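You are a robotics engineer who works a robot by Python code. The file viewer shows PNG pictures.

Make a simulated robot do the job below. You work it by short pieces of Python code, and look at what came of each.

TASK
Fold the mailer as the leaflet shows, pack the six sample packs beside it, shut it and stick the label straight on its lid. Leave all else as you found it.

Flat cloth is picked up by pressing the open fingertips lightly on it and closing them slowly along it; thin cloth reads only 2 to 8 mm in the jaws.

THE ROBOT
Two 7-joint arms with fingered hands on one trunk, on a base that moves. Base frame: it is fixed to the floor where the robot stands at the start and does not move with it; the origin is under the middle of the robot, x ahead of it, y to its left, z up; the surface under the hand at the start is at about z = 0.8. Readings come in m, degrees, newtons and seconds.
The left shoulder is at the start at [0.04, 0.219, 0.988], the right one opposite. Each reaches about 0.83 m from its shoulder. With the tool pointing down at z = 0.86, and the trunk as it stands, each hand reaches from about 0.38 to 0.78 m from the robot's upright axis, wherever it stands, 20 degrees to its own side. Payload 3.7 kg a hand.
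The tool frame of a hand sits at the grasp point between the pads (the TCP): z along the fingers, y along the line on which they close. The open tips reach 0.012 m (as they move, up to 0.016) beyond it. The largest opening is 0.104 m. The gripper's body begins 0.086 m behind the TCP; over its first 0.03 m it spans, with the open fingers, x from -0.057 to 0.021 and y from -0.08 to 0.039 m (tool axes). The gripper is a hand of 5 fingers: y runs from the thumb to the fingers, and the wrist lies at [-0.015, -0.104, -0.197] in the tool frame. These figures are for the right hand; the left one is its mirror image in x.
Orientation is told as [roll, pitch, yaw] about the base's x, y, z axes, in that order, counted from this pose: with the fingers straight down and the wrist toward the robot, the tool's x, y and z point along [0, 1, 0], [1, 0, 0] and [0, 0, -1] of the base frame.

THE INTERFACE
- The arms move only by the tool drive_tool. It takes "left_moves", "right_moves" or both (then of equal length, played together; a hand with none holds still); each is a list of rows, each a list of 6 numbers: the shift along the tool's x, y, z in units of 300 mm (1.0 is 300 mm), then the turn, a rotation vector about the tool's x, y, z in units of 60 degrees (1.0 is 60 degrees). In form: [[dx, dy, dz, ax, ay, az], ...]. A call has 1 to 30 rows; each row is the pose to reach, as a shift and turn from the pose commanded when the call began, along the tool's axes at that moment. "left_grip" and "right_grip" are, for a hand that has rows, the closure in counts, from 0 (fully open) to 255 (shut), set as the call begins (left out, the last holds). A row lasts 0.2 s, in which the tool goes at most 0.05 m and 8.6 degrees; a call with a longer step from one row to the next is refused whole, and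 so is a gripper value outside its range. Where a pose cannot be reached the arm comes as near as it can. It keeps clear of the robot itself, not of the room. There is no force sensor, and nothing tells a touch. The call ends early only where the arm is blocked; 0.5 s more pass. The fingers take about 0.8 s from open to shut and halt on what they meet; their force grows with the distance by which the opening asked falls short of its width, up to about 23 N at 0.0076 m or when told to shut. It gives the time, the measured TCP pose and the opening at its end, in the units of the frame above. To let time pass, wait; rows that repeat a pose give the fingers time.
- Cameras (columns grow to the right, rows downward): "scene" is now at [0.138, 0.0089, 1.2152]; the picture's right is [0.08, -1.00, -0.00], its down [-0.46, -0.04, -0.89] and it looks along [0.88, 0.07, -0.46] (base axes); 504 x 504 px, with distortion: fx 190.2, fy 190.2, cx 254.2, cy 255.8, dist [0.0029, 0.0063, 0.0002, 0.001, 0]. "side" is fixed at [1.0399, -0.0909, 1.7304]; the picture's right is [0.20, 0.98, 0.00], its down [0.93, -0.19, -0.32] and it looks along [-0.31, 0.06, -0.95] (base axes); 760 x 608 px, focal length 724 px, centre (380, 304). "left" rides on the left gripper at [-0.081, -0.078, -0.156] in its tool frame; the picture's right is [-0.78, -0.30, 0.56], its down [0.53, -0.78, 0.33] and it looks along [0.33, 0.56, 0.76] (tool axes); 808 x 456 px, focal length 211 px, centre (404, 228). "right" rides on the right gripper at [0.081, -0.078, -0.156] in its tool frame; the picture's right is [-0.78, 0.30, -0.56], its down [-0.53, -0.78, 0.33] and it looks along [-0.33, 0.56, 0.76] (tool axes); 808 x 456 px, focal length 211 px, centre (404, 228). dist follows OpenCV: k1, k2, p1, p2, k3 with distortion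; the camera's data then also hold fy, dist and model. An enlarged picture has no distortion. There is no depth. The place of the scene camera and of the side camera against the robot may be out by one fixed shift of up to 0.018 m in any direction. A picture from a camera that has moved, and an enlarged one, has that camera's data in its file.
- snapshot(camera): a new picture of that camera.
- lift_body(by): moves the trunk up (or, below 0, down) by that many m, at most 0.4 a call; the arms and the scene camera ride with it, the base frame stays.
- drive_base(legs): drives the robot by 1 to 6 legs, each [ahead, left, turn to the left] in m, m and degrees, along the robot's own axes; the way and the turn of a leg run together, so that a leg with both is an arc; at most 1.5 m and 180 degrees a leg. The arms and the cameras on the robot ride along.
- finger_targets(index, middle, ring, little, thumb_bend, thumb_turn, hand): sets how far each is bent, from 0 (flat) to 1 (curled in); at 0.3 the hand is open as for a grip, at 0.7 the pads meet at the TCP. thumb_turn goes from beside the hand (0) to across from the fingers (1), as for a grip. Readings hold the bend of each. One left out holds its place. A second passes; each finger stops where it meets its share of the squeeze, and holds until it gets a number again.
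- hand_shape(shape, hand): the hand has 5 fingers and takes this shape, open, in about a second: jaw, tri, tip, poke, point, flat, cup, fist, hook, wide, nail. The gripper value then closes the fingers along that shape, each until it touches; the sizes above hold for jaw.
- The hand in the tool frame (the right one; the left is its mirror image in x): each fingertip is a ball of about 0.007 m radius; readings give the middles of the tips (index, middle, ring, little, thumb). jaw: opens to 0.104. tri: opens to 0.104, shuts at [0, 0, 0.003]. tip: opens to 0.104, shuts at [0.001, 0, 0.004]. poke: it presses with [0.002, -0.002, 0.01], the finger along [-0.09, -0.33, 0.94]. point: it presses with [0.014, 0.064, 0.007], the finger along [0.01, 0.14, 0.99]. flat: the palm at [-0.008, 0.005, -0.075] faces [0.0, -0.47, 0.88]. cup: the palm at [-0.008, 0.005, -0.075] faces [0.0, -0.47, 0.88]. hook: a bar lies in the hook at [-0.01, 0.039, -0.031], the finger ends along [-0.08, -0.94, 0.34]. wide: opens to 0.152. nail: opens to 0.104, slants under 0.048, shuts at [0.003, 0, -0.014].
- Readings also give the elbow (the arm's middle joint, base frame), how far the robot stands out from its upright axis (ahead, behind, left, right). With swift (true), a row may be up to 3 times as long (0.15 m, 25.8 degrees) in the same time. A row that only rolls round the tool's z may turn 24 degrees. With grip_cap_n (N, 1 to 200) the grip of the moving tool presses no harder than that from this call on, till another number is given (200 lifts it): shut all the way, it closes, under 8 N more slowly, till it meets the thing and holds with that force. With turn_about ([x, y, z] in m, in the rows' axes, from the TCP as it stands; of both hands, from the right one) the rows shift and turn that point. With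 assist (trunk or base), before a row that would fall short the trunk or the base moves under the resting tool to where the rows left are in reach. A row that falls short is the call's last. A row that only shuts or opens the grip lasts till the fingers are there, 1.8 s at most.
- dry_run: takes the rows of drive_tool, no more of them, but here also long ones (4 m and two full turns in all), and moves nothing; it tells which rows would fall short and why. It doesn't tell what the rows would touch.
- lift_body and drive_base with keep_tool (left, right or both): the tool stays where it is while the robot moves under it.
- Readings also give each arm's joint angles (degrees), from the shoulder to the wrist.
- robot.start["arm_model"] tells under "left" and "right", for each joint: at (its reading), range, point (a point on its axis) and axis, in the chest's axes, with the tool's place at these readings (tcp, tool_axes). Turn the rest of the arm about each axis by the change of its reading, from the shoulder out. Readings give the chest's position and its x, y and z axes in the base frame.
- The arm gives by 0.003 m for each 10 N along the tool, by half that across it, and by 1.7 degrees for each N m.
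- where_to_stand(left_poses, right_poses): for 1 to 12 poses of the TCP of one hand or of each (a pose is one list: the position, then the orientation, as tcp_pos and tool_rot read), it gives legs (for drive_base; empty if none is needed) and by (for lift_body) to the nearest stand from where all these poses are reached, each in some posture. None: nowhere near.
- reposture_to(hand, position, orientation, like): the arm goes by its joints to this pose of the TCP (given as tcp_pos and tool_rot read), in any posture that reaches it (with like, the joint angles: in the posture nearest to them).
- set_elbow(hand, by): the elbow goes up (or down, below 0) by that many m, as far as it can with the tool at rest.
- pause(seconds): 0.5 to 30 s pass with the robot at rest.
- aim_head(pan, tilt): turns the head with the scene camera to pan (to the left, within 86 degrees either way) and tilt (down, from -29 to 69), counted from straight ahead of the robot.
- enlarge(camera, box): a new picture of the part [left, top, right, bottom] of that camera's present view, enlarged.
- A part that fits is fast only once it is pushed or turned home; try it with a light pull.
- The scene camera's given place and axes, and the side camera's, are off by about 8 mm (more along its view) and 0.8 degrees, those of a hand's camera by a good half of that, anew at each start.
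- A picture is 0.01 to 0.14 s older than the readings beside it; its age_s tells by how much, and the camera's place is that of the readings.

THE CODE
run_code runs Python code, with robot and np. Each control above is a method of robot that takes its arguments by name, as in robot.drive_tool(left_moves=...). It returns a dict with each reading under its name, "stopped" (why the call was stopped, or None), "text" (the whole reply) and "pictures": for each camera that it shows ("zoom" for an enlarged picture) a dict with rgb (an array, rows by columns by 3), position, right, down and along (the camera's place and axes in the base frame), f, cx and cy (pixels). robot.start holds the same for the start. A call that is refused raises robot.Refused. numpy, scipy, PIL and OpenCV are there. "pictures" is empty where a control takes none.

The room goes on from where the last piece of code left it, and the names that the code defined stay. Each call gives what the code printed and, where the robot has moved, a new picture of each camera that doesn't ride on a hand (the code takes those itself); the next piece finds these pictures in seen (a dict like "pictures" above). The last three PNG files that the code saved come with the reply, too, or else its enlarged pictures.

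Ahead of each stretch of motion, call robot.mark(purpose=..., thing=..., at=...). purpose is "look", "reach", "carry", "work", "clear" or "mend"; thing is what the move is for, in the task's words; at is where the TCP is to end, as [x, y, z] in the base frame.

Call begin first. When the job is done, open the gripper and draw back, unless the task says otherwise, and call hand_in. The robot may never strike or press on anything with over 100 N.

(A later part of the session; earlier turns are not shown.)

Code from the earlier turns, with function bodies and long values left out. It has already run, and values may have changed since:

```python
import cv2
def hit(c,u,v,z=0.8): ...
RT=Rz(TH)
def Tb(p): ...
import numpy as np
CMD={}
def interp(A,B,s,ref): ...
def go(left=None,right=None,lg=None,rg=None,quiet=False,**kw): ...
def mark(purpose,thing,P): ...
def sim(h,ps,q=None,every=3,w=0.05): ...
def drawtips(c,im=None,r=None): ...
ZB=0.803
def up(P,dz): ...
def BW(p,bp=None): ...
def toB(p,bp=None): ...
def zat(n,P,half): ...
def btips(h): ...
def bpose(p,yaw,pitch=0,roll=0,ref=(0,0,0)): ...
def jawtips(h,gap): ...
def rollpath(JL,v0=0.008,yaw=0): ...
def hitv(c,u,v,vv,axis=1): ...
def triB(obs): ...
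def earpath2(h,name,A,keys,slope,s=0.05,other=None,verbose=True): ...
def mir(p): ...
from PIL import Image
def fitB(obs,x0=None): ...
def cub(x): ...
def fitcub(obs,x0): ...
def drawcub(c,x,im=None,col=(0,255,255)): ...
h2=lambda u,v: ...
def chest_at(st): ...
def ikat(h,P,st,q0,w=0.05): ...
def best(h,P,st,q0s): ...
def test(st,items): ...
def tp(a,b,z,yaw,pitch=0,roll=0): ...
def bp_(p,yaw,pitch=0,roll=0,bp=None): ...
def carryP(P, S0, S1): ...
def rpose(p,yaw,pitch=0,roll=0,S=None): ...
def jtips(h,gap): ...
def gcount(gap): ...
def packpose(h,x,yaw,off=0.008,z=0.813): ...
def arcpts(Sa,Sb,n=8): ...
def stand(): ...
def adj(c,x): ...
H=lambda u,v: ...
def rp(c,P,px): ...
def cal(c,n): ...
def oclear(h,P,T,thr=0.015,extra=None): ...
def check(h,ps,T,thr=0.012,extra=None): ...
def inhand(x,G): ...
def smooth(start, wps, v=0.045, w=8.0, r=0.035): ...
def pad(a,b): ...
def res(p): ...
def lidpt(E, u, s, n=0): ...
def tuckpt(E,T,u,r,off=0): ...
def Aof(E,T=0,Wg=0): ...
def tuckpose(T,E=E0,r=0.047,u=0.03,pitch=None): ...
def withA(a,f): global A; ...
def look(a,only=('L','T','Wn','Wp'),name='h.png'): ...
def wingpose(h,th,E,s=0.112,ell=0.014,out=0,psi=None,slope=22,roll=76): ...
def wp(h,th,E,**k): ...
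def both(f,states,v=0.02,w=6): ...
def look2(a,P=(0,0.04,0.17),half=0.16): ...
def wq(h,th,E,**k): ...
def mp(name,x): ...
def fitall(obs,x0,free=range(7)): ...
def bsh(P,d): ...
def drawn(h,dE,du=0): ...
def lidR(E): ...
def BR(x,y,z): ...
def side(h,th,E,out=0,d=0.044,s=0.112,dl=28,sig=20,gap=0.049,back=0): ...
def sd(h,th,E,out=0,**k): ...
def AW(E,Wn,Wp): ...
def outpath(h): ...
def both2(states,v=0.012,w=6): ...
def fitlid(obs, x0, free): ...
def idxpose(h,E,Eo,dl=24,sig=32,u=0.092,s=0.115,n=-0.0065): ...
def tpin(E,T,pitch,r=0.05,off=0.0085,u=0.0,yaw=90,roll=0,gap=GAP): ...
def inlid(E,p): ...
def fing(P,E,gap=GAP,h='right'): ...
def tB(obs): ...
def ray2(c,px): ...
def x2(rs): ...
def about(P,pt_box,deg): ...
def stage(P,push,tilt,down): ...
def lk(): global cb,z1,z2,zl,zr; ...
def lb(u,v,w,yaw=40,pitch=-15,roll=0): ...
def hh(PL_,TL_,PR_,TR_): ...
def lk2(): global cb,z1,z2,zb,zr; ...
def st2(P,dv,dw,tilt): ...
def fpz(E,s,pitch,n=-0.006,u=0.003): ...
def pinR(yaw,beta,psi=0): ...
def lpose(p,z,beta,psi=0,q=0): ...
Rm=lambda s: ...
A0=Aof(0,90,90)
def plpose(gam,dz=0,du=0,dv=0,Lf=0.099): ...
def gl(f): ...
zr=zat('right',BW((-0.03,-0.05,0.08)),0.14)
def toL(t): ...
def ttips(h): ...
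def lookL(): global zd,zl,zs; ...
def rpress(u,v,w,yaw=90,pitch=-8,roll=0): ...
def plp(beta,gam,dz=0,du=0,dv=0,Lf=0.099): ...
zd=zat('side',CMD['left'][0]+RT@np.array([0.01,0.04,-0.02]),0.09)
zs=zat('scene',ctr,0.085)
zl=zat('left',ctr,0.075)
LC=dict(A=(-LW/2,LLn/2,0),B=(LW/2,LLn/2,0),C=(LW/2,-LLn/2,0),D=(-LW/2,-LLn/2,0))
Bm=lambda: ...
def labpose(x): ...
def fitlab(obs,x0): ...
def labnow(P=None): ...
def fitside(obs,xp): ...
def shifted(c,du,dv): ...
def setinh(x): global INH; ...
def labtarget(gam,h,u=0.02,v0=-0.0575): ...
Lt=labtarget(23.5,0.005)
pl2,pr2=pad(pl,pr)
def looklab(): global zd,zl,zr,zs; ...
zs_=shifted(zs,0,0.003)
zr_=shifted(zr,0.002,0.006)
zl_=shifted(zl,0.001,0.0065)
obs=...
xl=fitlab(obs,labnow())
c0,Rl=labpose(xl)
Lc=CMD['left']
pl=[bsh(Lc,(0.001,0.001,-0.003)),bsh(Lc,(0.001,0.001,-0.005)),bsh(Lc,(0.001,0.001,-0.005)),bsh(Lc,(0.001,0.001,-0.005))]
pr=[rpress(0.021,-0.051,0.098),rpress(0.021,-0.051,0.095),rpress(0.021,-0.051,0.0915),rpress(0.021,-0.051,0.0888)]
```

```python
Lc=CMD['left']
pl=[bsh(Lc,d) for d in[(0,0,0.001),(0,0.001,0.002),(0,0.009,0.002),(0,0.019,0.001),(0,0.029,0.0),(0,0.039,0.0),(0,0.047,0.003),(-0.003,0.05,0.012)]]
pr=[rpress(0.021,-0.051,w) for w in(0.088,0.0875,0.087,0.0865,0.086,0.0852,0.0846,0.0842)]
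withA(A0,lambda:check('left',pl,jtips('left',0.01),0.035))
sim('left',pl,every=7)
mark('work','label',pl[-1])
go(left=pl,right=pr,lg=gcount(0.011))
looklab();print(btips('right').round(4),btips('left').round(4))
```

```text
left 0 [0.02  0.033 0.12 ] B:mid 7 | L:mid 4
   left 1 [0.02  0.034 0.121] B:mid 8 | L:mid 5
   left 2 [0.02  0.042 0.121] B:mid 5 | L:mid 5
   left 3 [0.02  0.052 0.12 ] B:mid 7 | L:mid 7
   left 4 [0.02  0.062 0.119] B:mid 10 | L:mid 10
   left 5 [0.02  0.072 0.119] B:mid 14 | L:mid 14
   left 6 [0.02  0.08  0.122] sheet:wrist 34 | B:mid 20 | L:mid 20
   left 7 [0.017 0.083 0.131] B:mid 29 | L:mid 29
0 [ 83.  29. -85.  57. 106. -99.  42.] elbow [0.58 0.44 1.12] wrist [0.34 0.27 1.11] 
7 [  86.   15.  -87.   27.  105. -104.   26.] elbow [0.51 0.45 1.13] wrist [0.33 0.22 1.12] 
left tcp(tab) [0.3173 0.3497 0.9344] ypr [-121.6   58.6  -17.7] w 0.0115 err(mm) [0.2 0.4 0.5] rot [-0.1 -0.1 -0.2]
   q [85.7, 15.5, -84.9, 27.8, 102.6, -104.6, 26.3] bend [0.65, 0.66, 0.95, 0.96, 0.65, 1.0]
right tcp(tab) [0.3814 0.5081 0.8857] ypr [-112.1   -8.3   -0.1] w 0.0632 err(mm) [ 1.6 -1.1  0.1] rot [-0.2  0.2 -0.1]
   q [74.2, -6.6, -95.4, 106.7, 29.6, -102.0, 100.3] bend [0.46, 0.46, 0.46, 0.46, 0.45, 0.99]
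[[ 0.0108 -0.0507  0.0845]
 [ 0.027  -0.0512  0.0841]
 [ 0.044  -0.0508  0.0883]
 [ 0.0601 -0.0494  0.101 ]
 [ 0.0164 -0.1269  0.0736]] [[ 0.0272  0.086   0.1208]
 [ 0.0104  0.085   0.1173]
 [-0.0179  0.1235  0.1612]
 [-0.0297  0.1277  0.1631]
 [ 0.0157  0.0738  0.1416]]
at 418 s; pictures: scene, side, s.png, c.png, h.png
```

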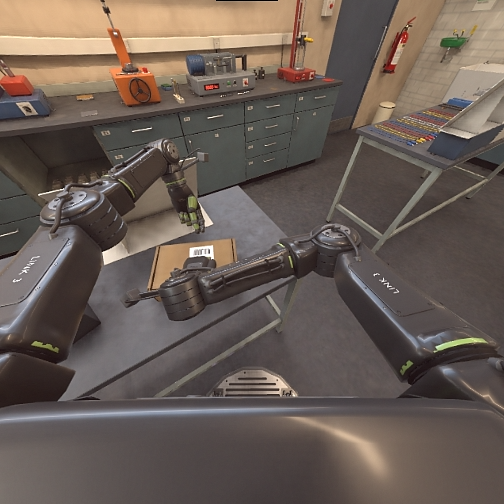

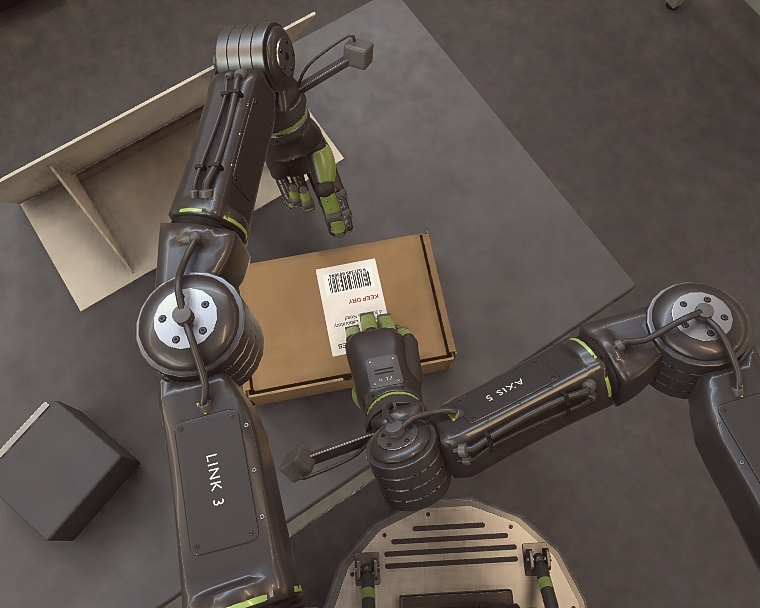

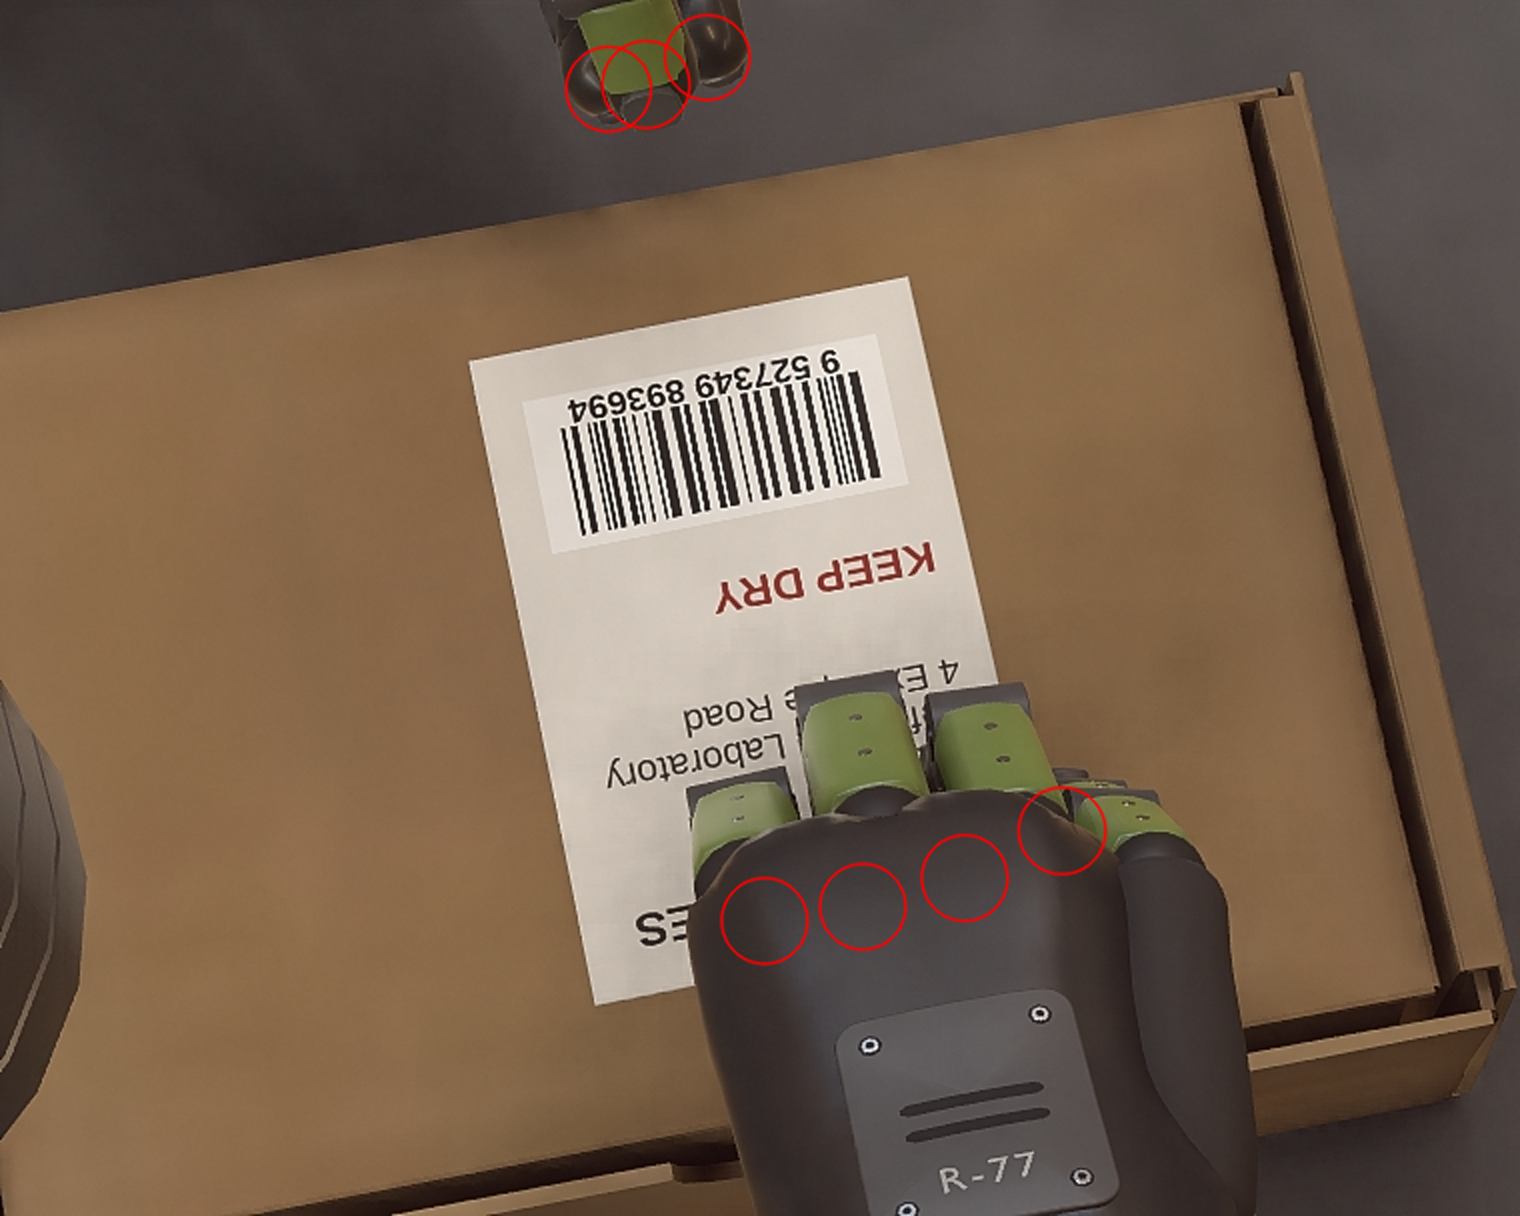

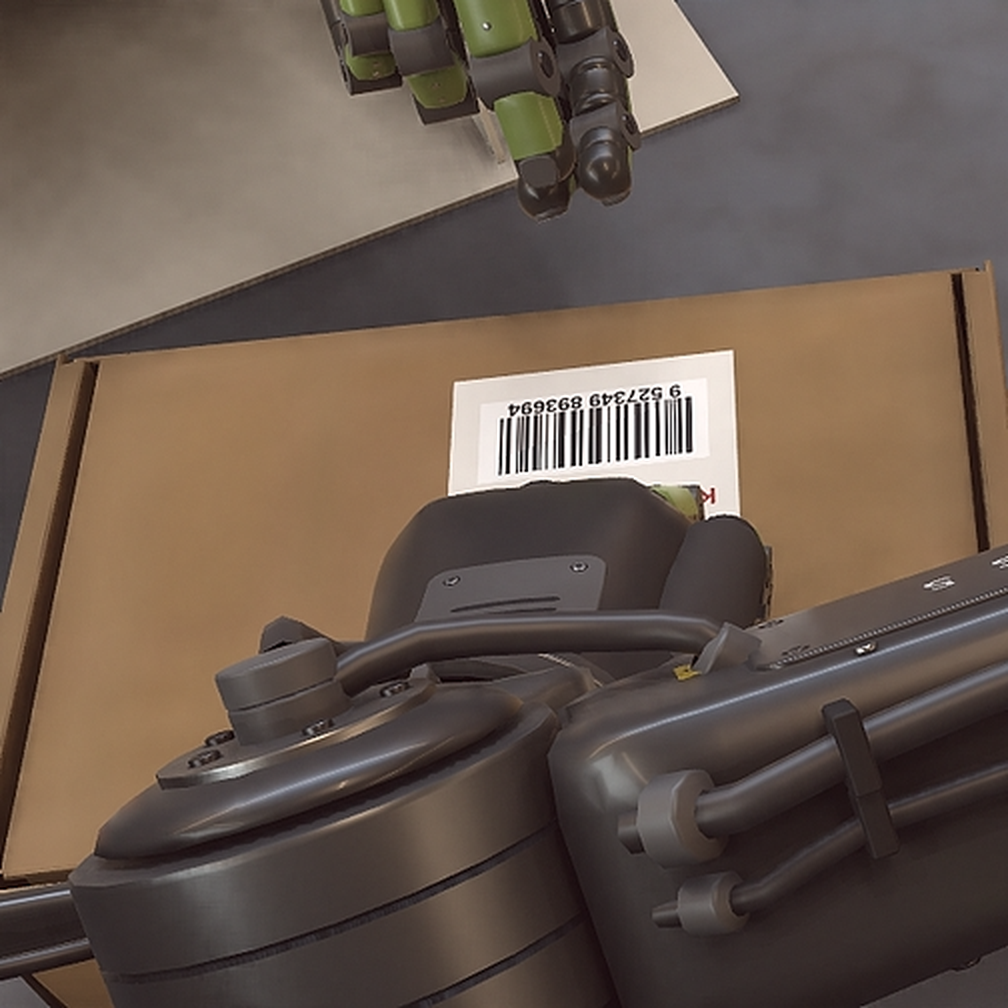

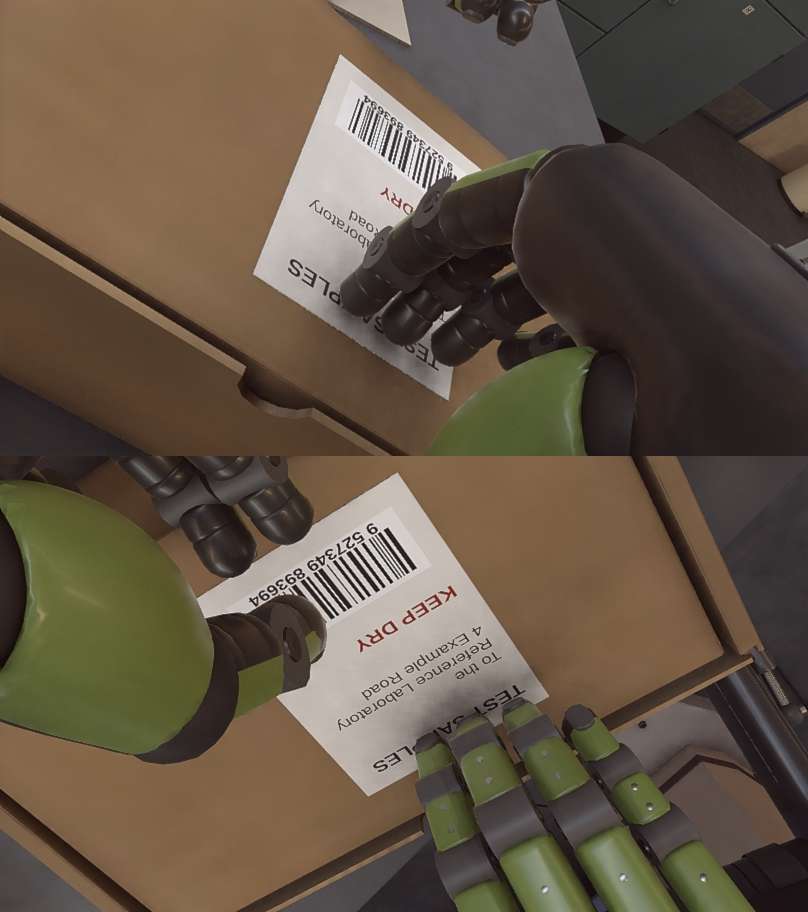

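```python
def labflat(c,pts):
    p={k:toB(Tb(hit(c,*v,ZB+0.0778)))[:2] for k,v in pts.items()};print({k:v.round(4) for k,v in p.items()})
    if 'A' in p and 'D' in p: d=p['A']-p['D'];print(' long edge',np.degrees(np.arctan2(-d[0],d[1])).round(2),np.linalg.norm(d).round(4))
    if 'A' in p and 'B' in p: d=p['B']-p['A'];print(' short edge',np.degrees(np.arctan2(d[1],d[0])).round(2),np.linalg.norm(d).round(4))
    if 'B' in p and 'D' in p: print(' centre',((p['B']+p['D'])/2).round(4))
labflat(zd,dict(A=(234.5,180.5),B=(454,138.5),D=(297.5,502.5)))
print([toB(Tb(hit(zd,*p,ZB+0.0775))).round(4) for p in[(650,36),(758,492),(0,156),(620,48)]])
# the leaflet's view from above, rectified
def rect(src,lab):
    Hm=cv2.getPerspectiveTransform(np.float32(src),np.float32([[-.13,.083],[.13,.083],[.13,-.083],[-.13,-.083]]));o=cv2.perspectiveTransform(np.float32([lab]),Hm)[0];print(o.round(4).tolist(),o.mean(0).round(4))
rect([(681,281),(1107,297),(983,459),(569,459)],[(856,317),(979,320),(893,435),(775,434)])
rect([(750,491),(996,281),(1056,491),(823,709)],[(871,430),(943,369),(985,516),(917,579)])
```

```text
{'A': array([-0.0205,  0.0575]), 'B': array([0.0558, 0.0585]), 'D': array([-0.0188, -0.0576])}
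 long edge 0.81 0.115
 short edge 0.78 0.0763
 centre [0.0185 0.0005]
[array([0.1299, 0.0834, 0.0775]), array([ 0.1301, -0.0826,  0.0775]), array([-0.0975,  0.0814,  0.0775]), array([0.1187, 0.0809, 0.0775])]
[[-0.017100000753998756, 0.056299999356269836], [0.05920000001788139, 0.057100001722574234], [0.05790000036358833, -0.05790000036358833], [-0.01720000058412552, -0.057500001043081284]] [ 0.0207 -0.0005]
[[-0.017799999564886093, 0.05790000036358833], [0.05959999933838844, 0.057100001722574234], [0.05790000036358833, -0.05689999833703041], [-0.018300000578165054, -0.057100001722574234]] [0.0204 0.0002]
at 418 s; pictures: none, as the robot has not moved
```

```python
print(ttips('right').round(4))
Lc=CMD['left'];Rc=CMD['right']
Lrest=tp(0.66,0.40,1.03,-112,0,0)
w1=(Lc[0]+RT@np.array([0.07,0.0,0.06]),interp(Lc,Lrest,0.2,(0,0,0))[1])
pl=smooth(Lc,[w1,Lrest],r=0.05)
withA(A0,lambda:check('left',pl,jtips('left',0.1),0.035));sim('left',pl,every=2)
def cpress(w,u=0.012,v=-0.002,roll=0): return bpose((u,v,w),90,0,roll,ref=np.array([0,0,0.004]))
for rl in(-4,4): 
    P=cpress(0.085,roll=rl);print(rl,np.array([toB(Tb(P[0]+P[1]@t)) for t in jtips('right',0)]).round(4).tolist())
sim('right',[cpress(0.09),cpress(0.08)],every=1)
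P=cpress(0.08);print('cam',Tb(P[0]+P[1]@np.array([0.086,-0.086,-0.168])).round(3),'wrist',Tb(P[0]+P[1]@np.array([-0.015,-0.104,-0.197])).round(3))
```

```text
[[ 0.0058  0.0379  0.0037]
 [-0.0104  0.0373  0.004 ]
 [-0.0274  0.0384  0.    ]
 [-0.0435  0.0416 -0.0123]
 [ 0.0001 -0.0391  0.0035]]
   left 0 [-0.012  0.071  0.158] B:midT 27 | L:midT 27
0 [  88.   28.  -84.   50.  103. -102.   35.] elbow [0.58 0.44 1.14] wrist [0.36 0.24 1.16] 
2 [ 94.  48. -85.  79. 100. -97.  43.] elbow [0.69 0.45 1.17] wrist [0.44 0.29 1.21] 
4 [ 97.  68. -85. 103.  92. -91.  46.] elbow [0.79 0.49 1.17] wrist [0.53 0.36 1.23] 
6 [ 99.  88. -82. 120.  85. -85.  42.] elbow [0.87 0.57 1.16] wrist [0.62 0.43 1.24] 
8 [ 99. 111. -80. 131.  82. -74.  29.] elbow [0.92 0.68 1.14] wrist [0.71 0.49 1.23] 
-4 [[0.006, 0.005, 0.0846], [0.023, 0.005, 0.0858], [0.0387, 0.006, 0.0909], [0.0528, 0.008, 0.1039], [0.0119, -0.01, 0.086]]
4 [[0.006, 0.005, 0.0854], [0.023, 0.005, 0.0842], [0.0392, 0.006, 0.0871], [0.055, 0.008, 0.098], [0.0121, -0.01, 0.086]]
0 [ 78.  -7. -89.  86.  41. -88.  84.] elbow [0.13 0.68 1.09] wrist [0.38 0.53 1.09] 
1 [ 77.  -7. -90.  86.  41. -87.  85.] elbow [0.13 0.68 1.08] wrist [0.38 0.53 1.08] 
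cam [0.465 0.473 1.055] wrist [0.378 0.528 1.084]
at 418 s; pictures: none, as the robot has not moved
```

```python
Lrest=tp(0.62,0.38,1.03,-112,0,0)
w1=(Lc[0]+RT@np.array([0.07,0.0,0.06]),interp(Lc,Lrest,0.2,(0,0,0))[1])
pl=smooth(Lc,[w1,Lrest],r=0.05)
withA(A0,lambda:check('left',pl,jtips('left',0.1),0.025));sim('left',pl,every=4)
pr=[rpress(0.021,-0.051,w) for w in(0.083,0.0812,0.0798,0.0798,0.0798,0.0798,0.085)]+[rpress(0.020,-0.049,0.094,pitch=-4),rpress(0.018,-0.03,0.101,pitch=-1)]
pl2,pr2=pad(pl,pr);print(len(pl),len(pr))
mark('work','label',pr[2])
go(left=pl2,right=pr2,lg=0)
zd=zat('side',BW((0.0,0.0,0.08)),0.135);Image.fromarray(cv2.resize(zd['rgb'],None,fx=2,fy=2,interpolation=cv2.INTER_CUBIC)).save('s.png')
zr=zat('right',BW((-0.02,-0.03,0.08)),0.11);Image.fromarray(zr['rgb']).save('h.png');print(btips('right').round(4))
```

```text
0 [  88.   29.  -84.   51.  103. -102.   36.] elbow [0.58 0.44 1.15] wrist [0.37 0.24 1.16] 
4 [ 98.  70. -84. 106.  89. -89.  46.] elbow [0.8  0.5  1.17] wrist [0.54 0.37 1.23] 
7 [ 98. 102. -80. 129.  78. -75.  37.] elbow [0.9  0.63 1.15] wrist [0.67 0.47 1.23] 
8 9
left tcp(tab) [0.6222 0.3821 1.0295] ypr [-111.9    0.1    0.1] w 0.0963 err(mm) [ 2.2  2.1 -0.5] rot [ 0.1 -0.1  0.1]
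   q [98.6, 101.9, -80.6, 129.5, 77.9, -75.0, 37.0] bend [0.31, 0.3, 0.95, 0.96, 0.34, 0.97]
right tcp(tab) [0.3753 0.4884 0.907 ] ypr [-112.1   -0.9   -0.1] w 0.0632 err(mm) [ 0.7 -0.2 -0. ] rot [ 0.1  0.1 -0.1]
   q [75.9, -5.8, -88.1, 100.7, 38.5, -99.0, 92.2] bend [0.46, 0.46, 0.46, 0.46, 0.45, 0.99]
[[ 0.009  -0.0302  0.1009]
 [ 0.025  -0.0298  0.1001]
 [ 0.0422 -0.0298  0.1047]
 [ 0.0583 -0.0268  0.117 ]
 [ 0.0146 -0.1072  0.0999]]
at 422 s; pictures: scene, side, s.png, h.png
```

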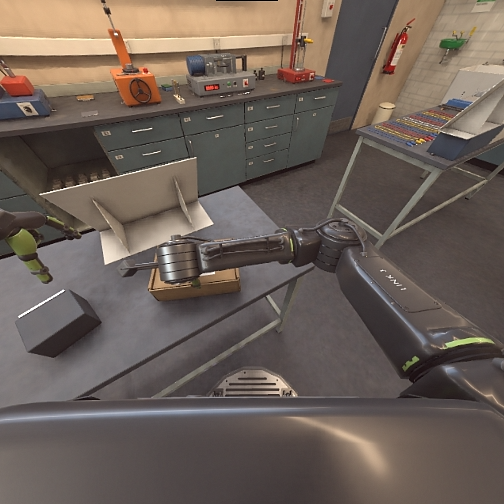

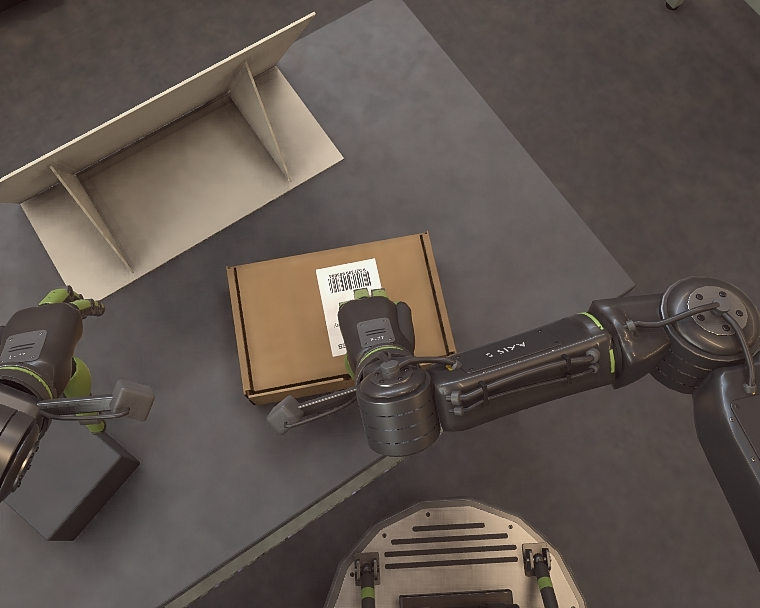

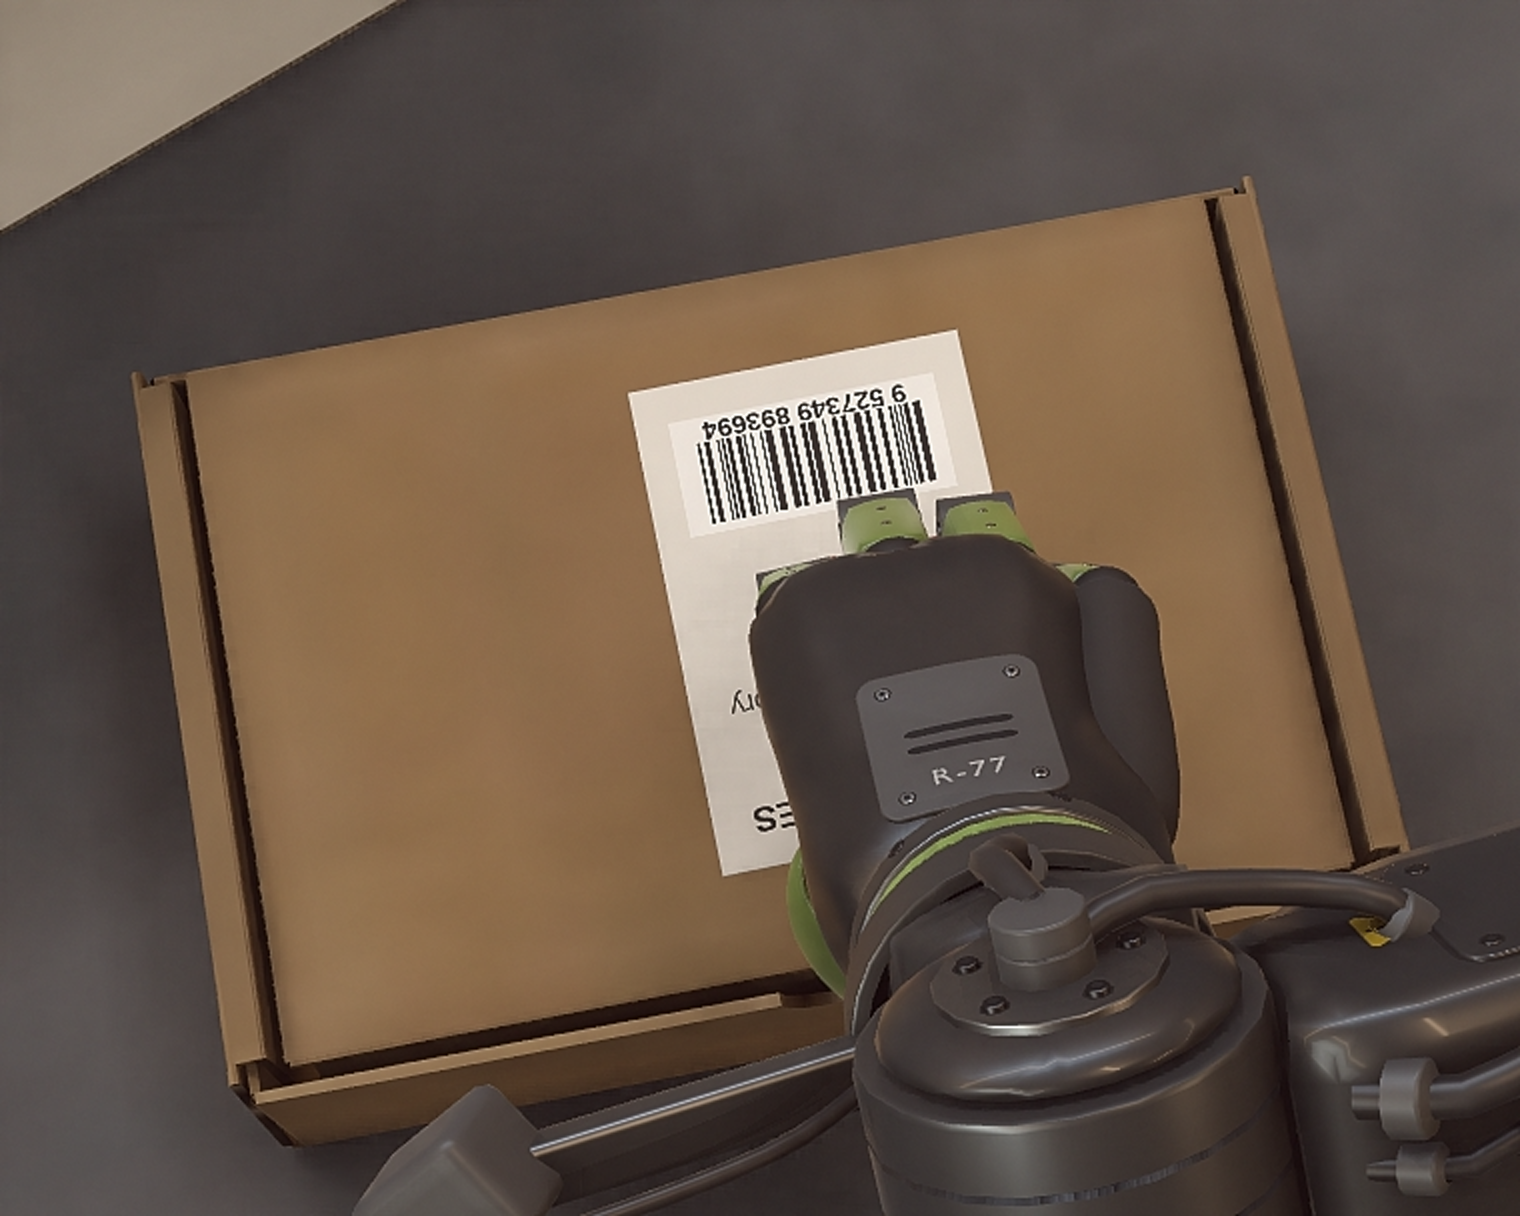

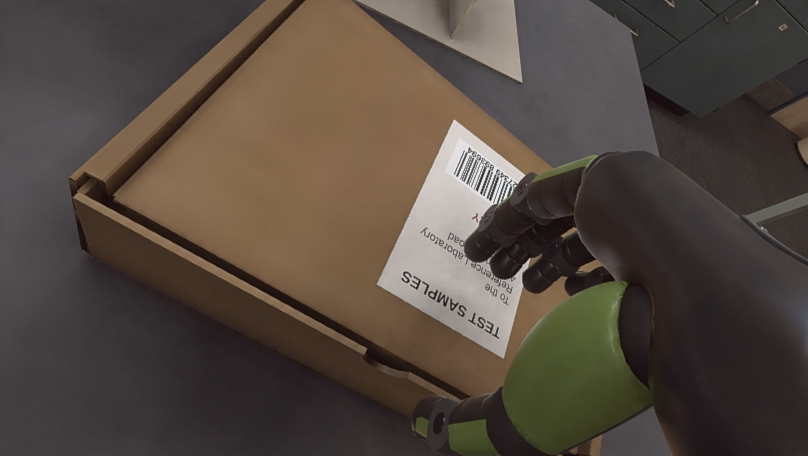

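```python
labflat(zd,dict(A=(314,196.5),B=(478.5,165),D=(361.5,438)))
pr=[cpress(0.101,u=0.014,v=-0.035,roll=1),cpress(0.097,v=-0.01,roll=2),cpress(0.091,roll=2),cpress(0.086,roll=2),cpress(0.082,roll=2),cpress(0.0792,roll=2),cpress(0.0792,roll=2),cpress(0.0792,roll=2)]
mark('work','label',pr[-1])
go(right=pr,rg=gcount(0.008))
zd=zat('side',BW((0.0,0.0,0.08)),0.135)
zr=zat('right',BW((0.0,-0.01,0.08)),0.10);Image.fromarray(cv2.resize(zr['rgb'],None,fx=1.5,fy=1.5,interpolation=cv2.INTER_CUBIC)).save('h.png');print(btips('right').round(4))
```

```text
{'A': array([-0.0205,  0.0573]), 'B': array([0.0558, 0.0584]), 'D': array([-0.0188, -0.0579])}
 long edge 0.87 0.1152
 short edge 0.79 0.0763
 centre [0.0185 0.0003]
right tcp(tab) [0.3547 0.4239 0.891 ] ypr [-112.    -0.3    2. ] w 0.0070 err(mm) [ 1.8 -2.2  4.8] rot [-0.3  0.1  0. ]
   q [75.3, -6.1, -87.2, 86.3, 38.2, -86.9, 84.0] bend [0.7, 0.7, 0.67, 0.66, 0.68, 1.0]
[[ 0.0033  0.0071  0.0855]
 [ 0.0202  0.0083  0.085 ]
 [ 0.0371  0.0105  0.0864]
 [ 0.0529  0.0132  0.0985]
 [ 0.0101 -0.0089  0.0855]]
at 424 s; pictures: scene, side, h.png
```

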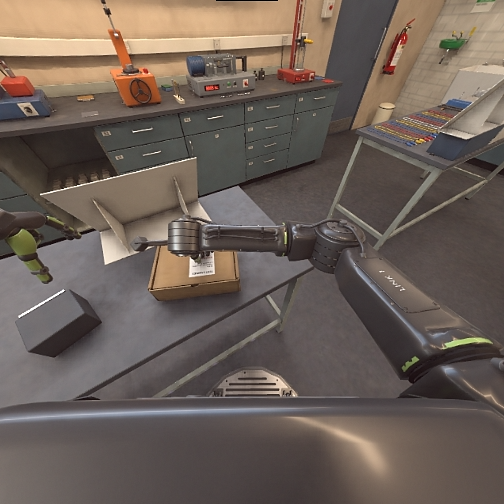

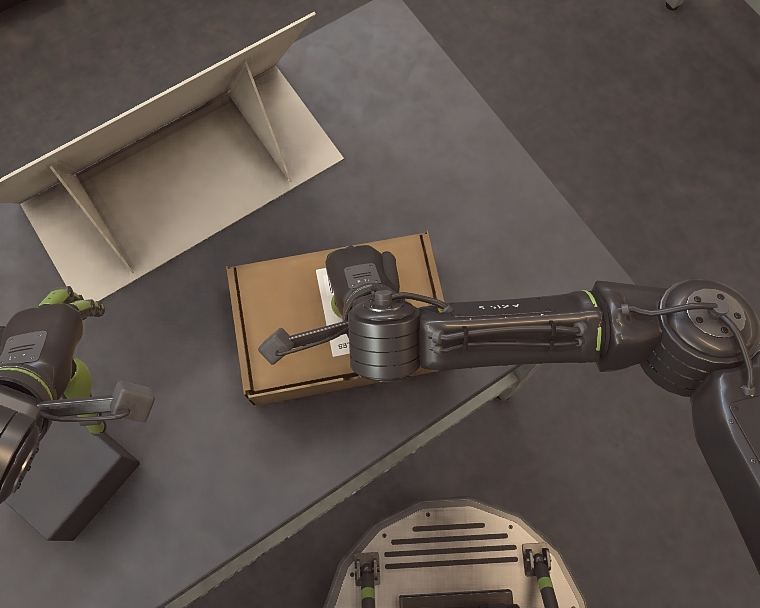

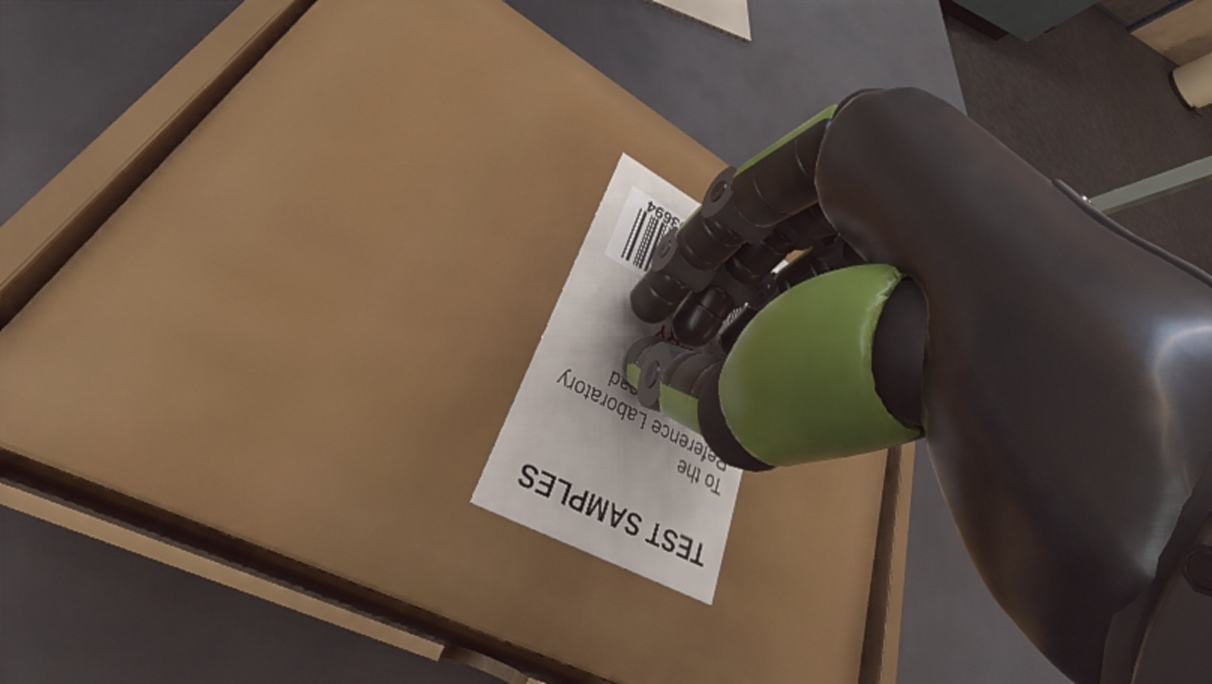

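```python
P=cpress(0.0815,u=0.013,v=-0.002,roll=2)
go(right=[P]*2,rg=gcount(0.032))
zd2=zat('side',BW((0.0,0.0,0.08)),0.135)
Image.fromarray(np.hstack([zd['rgb'],zd2['rgb']])).save('s.png')
zr=zat('right',BW((0.0,-0.01,0.08)),0.10);Image.fromarray(cv2.resize(zr['rgb'],None,fx=1.5,fy=1.5,interpolation=cv2.INTER_CUBIC)).save('h.png');print(btips('right').round(4))
```

```text
right tcp(tab) [0.3551 0.4264 0.8909] ypr [-112.1   -0.4    1.9] w 0.0419 err(mm) [ 3.1 -0.   2.4] rot [-0.3  0.2 -0.1]
   q [75.4, -6.0, -87.2, 86.7, 38.3, -87.2, 84.0] bend [0.51, 0.53, 0.58, 0.58, 0.57, 1.0]
[[ 0.0042  0.03    0.0843]
 [ 0.0213  0.0258  0.0847]
 [ 0.0373  0.0202  0.0866]
 [ 0.0524  0.0218  0.0987]
 [ 0.0107 -0.0266  0.0856]]
at 428 s; pictures: scene, side, s.png, h.png
```

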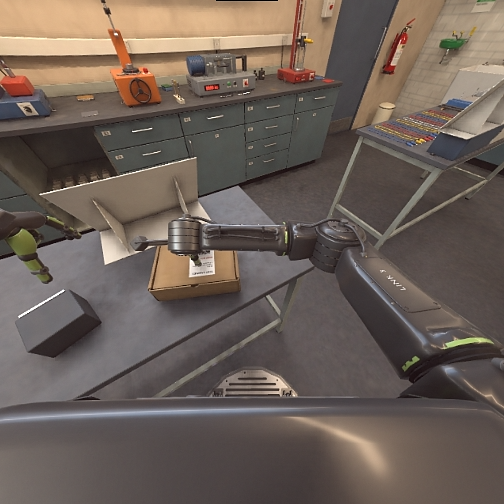

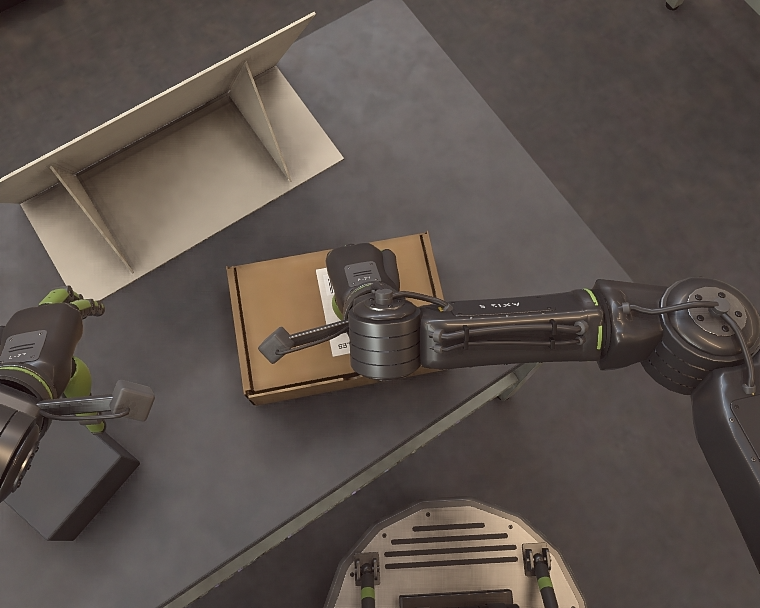

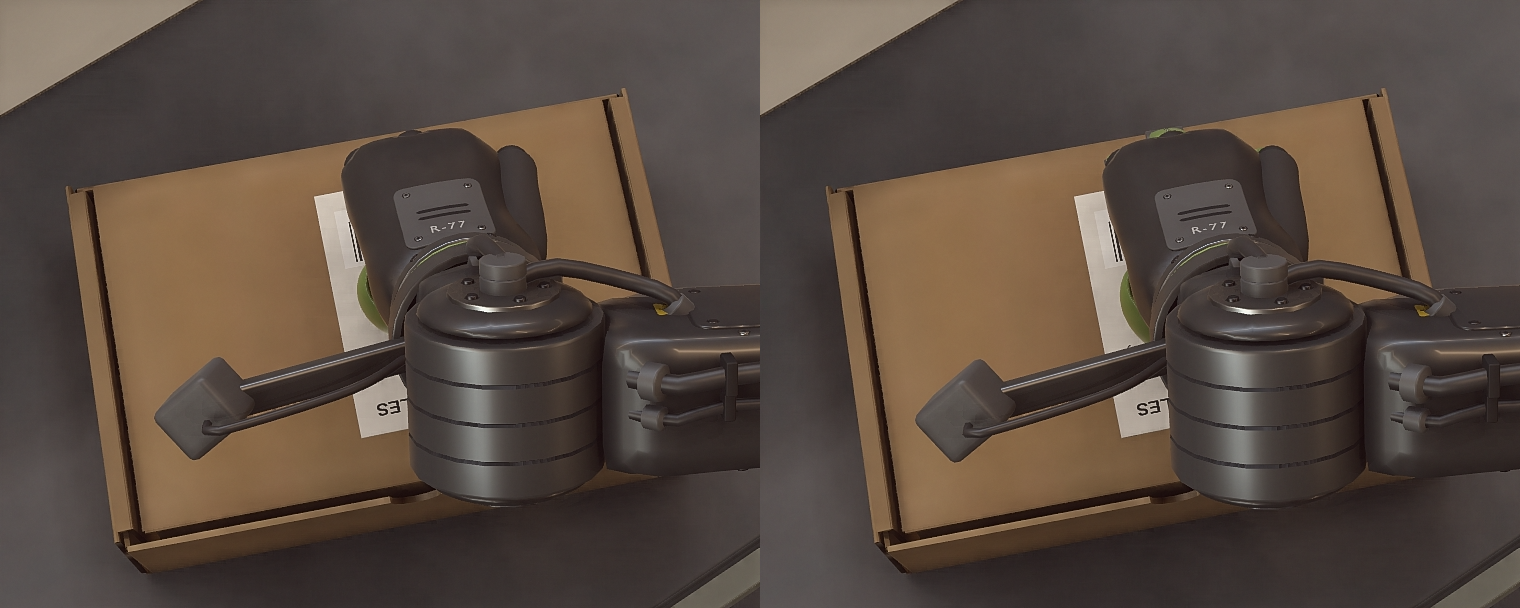

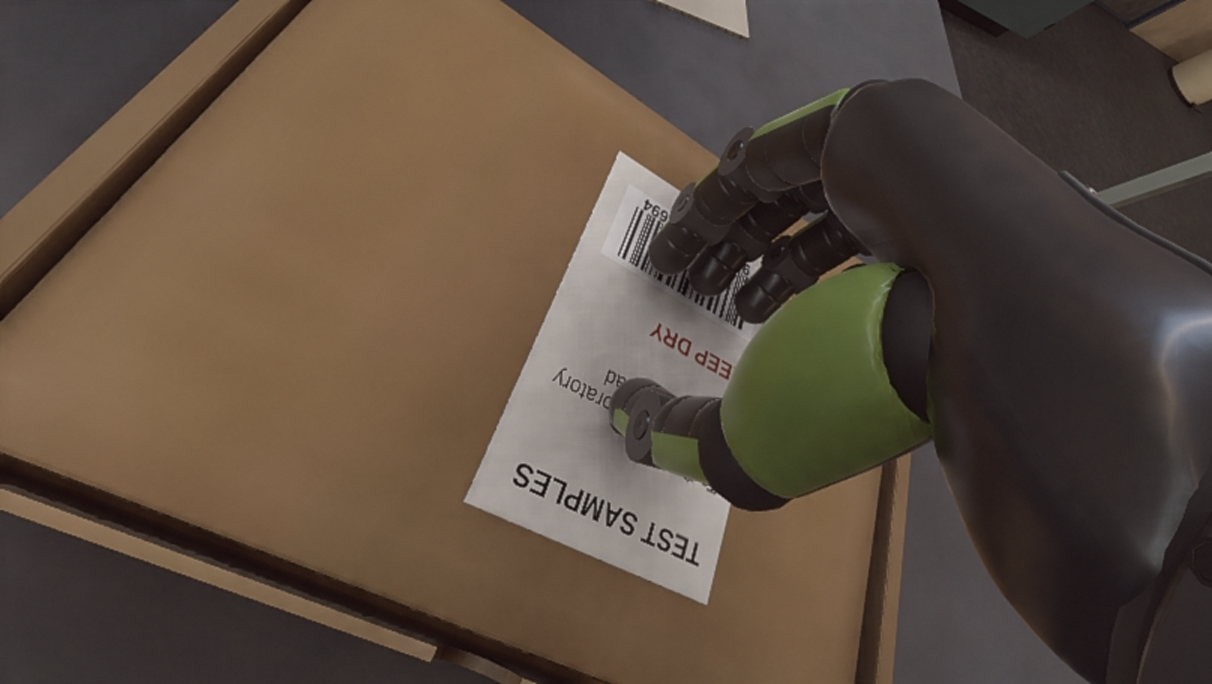

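```python
P=cpress(0.0808,u=0.013,v=-0.002,roll=2)
go(right=[P]*3,rg=gcount(0.076))
zr=zat('right',BW((0.0,-0.01,0.08)),0.10);Image.fromarray(cv2.resize(zr['rgb'],None,fx=1.5,fy=1.5,interpolation=cv2.INTER_CUBIC)).save('h.png');print(btips('right').round(4))
```

```text
right tcp(tab) [0.3523 0.423  0.8916] ypr [-111.9   -0.8    1.7] w 0.0772 err(mm) [ 0.3 -3.4  3.8] rot [-0.6  0.6  0.1]
   q [75.4, -5.9, -87.3, 86.7, 37.8, -87.1, 84.1] bend [0.42, 0.35, 0.41, 0.41, 0.42, 0.99]
[[ 0.0052  0.0446  0.0851]
 [ 0.0226  0.0541  0.086 ]
 [ 0.0391  0.0466  0.0893]
 [ 0.0538  0.0464  0.1015]
 [ 0.0117 -0.0454  0.086 ]]
at 432 s; pictures: scene, side, h.png
```

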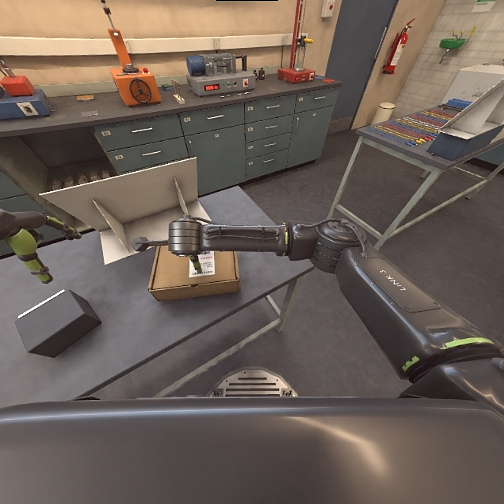

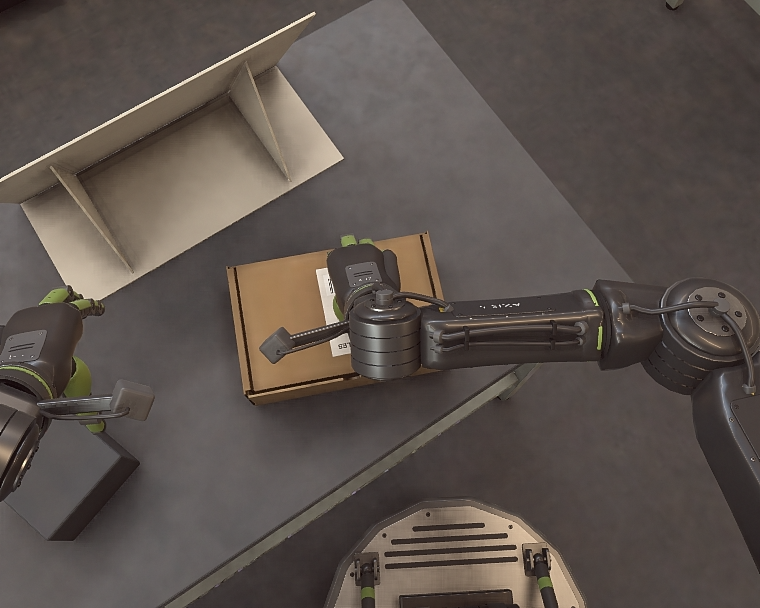

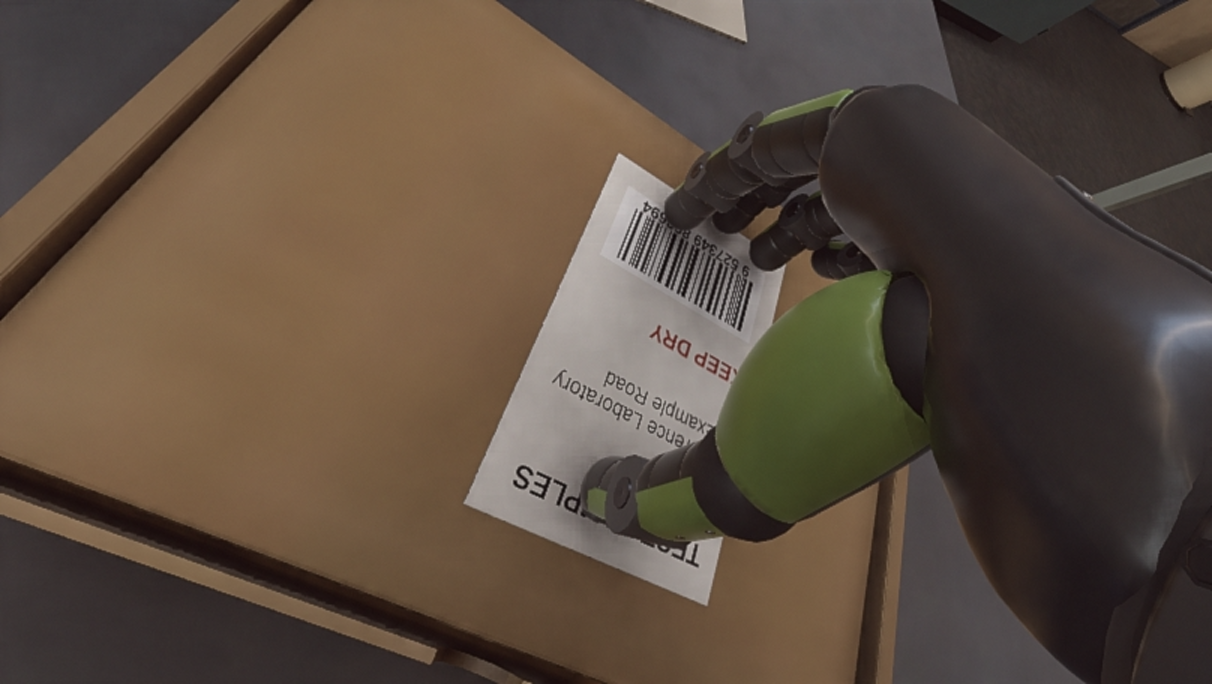

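```python
Rc=CMD['right'];Rrest=tp(0.12,0.56,1.02,-122,-5,0)
pr=smooth(Rc,[(*up(Rc,0.06),0.025),Rrest],r=0.04)
withA(A0,lambda:check('right',pr[2:],jtips('right',0.104),0.02));sim('right',pr,every=3)
mark('clear','mailer',Rrest)
go(right=pr,rg=0)
zd=zat('side',BW((0.0,0.0,0.06)),0.145);Image.fromarray(cv2.resize(zd['rgb'],None,fx=2,fy=2,interpolation=cv2.INTER_CUBIC)).save('s.png')
zs=zat('scene',BW((0.0,0.0,0.05)),0.17);Image.fromarray(zs['rgb']).resize((1008,1008),Image.LANCZOS).save('c.png')
zr=zat('right',BW((0.0,0,0.05)),0.13);zl=zat('left',BW((0.0,0,0.05)),0.13);Image.fromarray(np.vstack([zr['rgb'],zl['rgb']])).save('h.png')
```

```text
0 [ 77.  -6. -86.  87.  41. -88.  84.] elbow [0.12 0.69 1.09] wrist [0.37 0.53 1.11] 
3 [ 85.   6. -84. 101.  48. -94.  86.] elbow [0.06 0.71 1.13] wrist [0.32 0.57 1.16] 
6 [ 91.  26. -84. 118.  53. -95.  88.] elbow [-0.02  0.78  1.16] wrist [0.23 0.63 1.19] 
8 [ 94.  40. -84. 125.  56. -92.  85.] elbow [-0.06  0.85  1.18] wrist [0.17 0.67 1.21] 
right tcp(tab) [0.122  0.5591 1.0222] ypr [-121.7   -5.1   -0.1] w 0.1042 err(mm) [ 2.  -0.9  2.2] rot [-0.   0.1  0.3]
   q [93.6, 38.8, -81.9, 124.9, 56.0, -93.9, 84.0] bend [0.3, 0.3, 0.3, 0.3, 0.3, 0.97]
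at 436 s; pictures: scene, side, s.png, c.png, h.png
```

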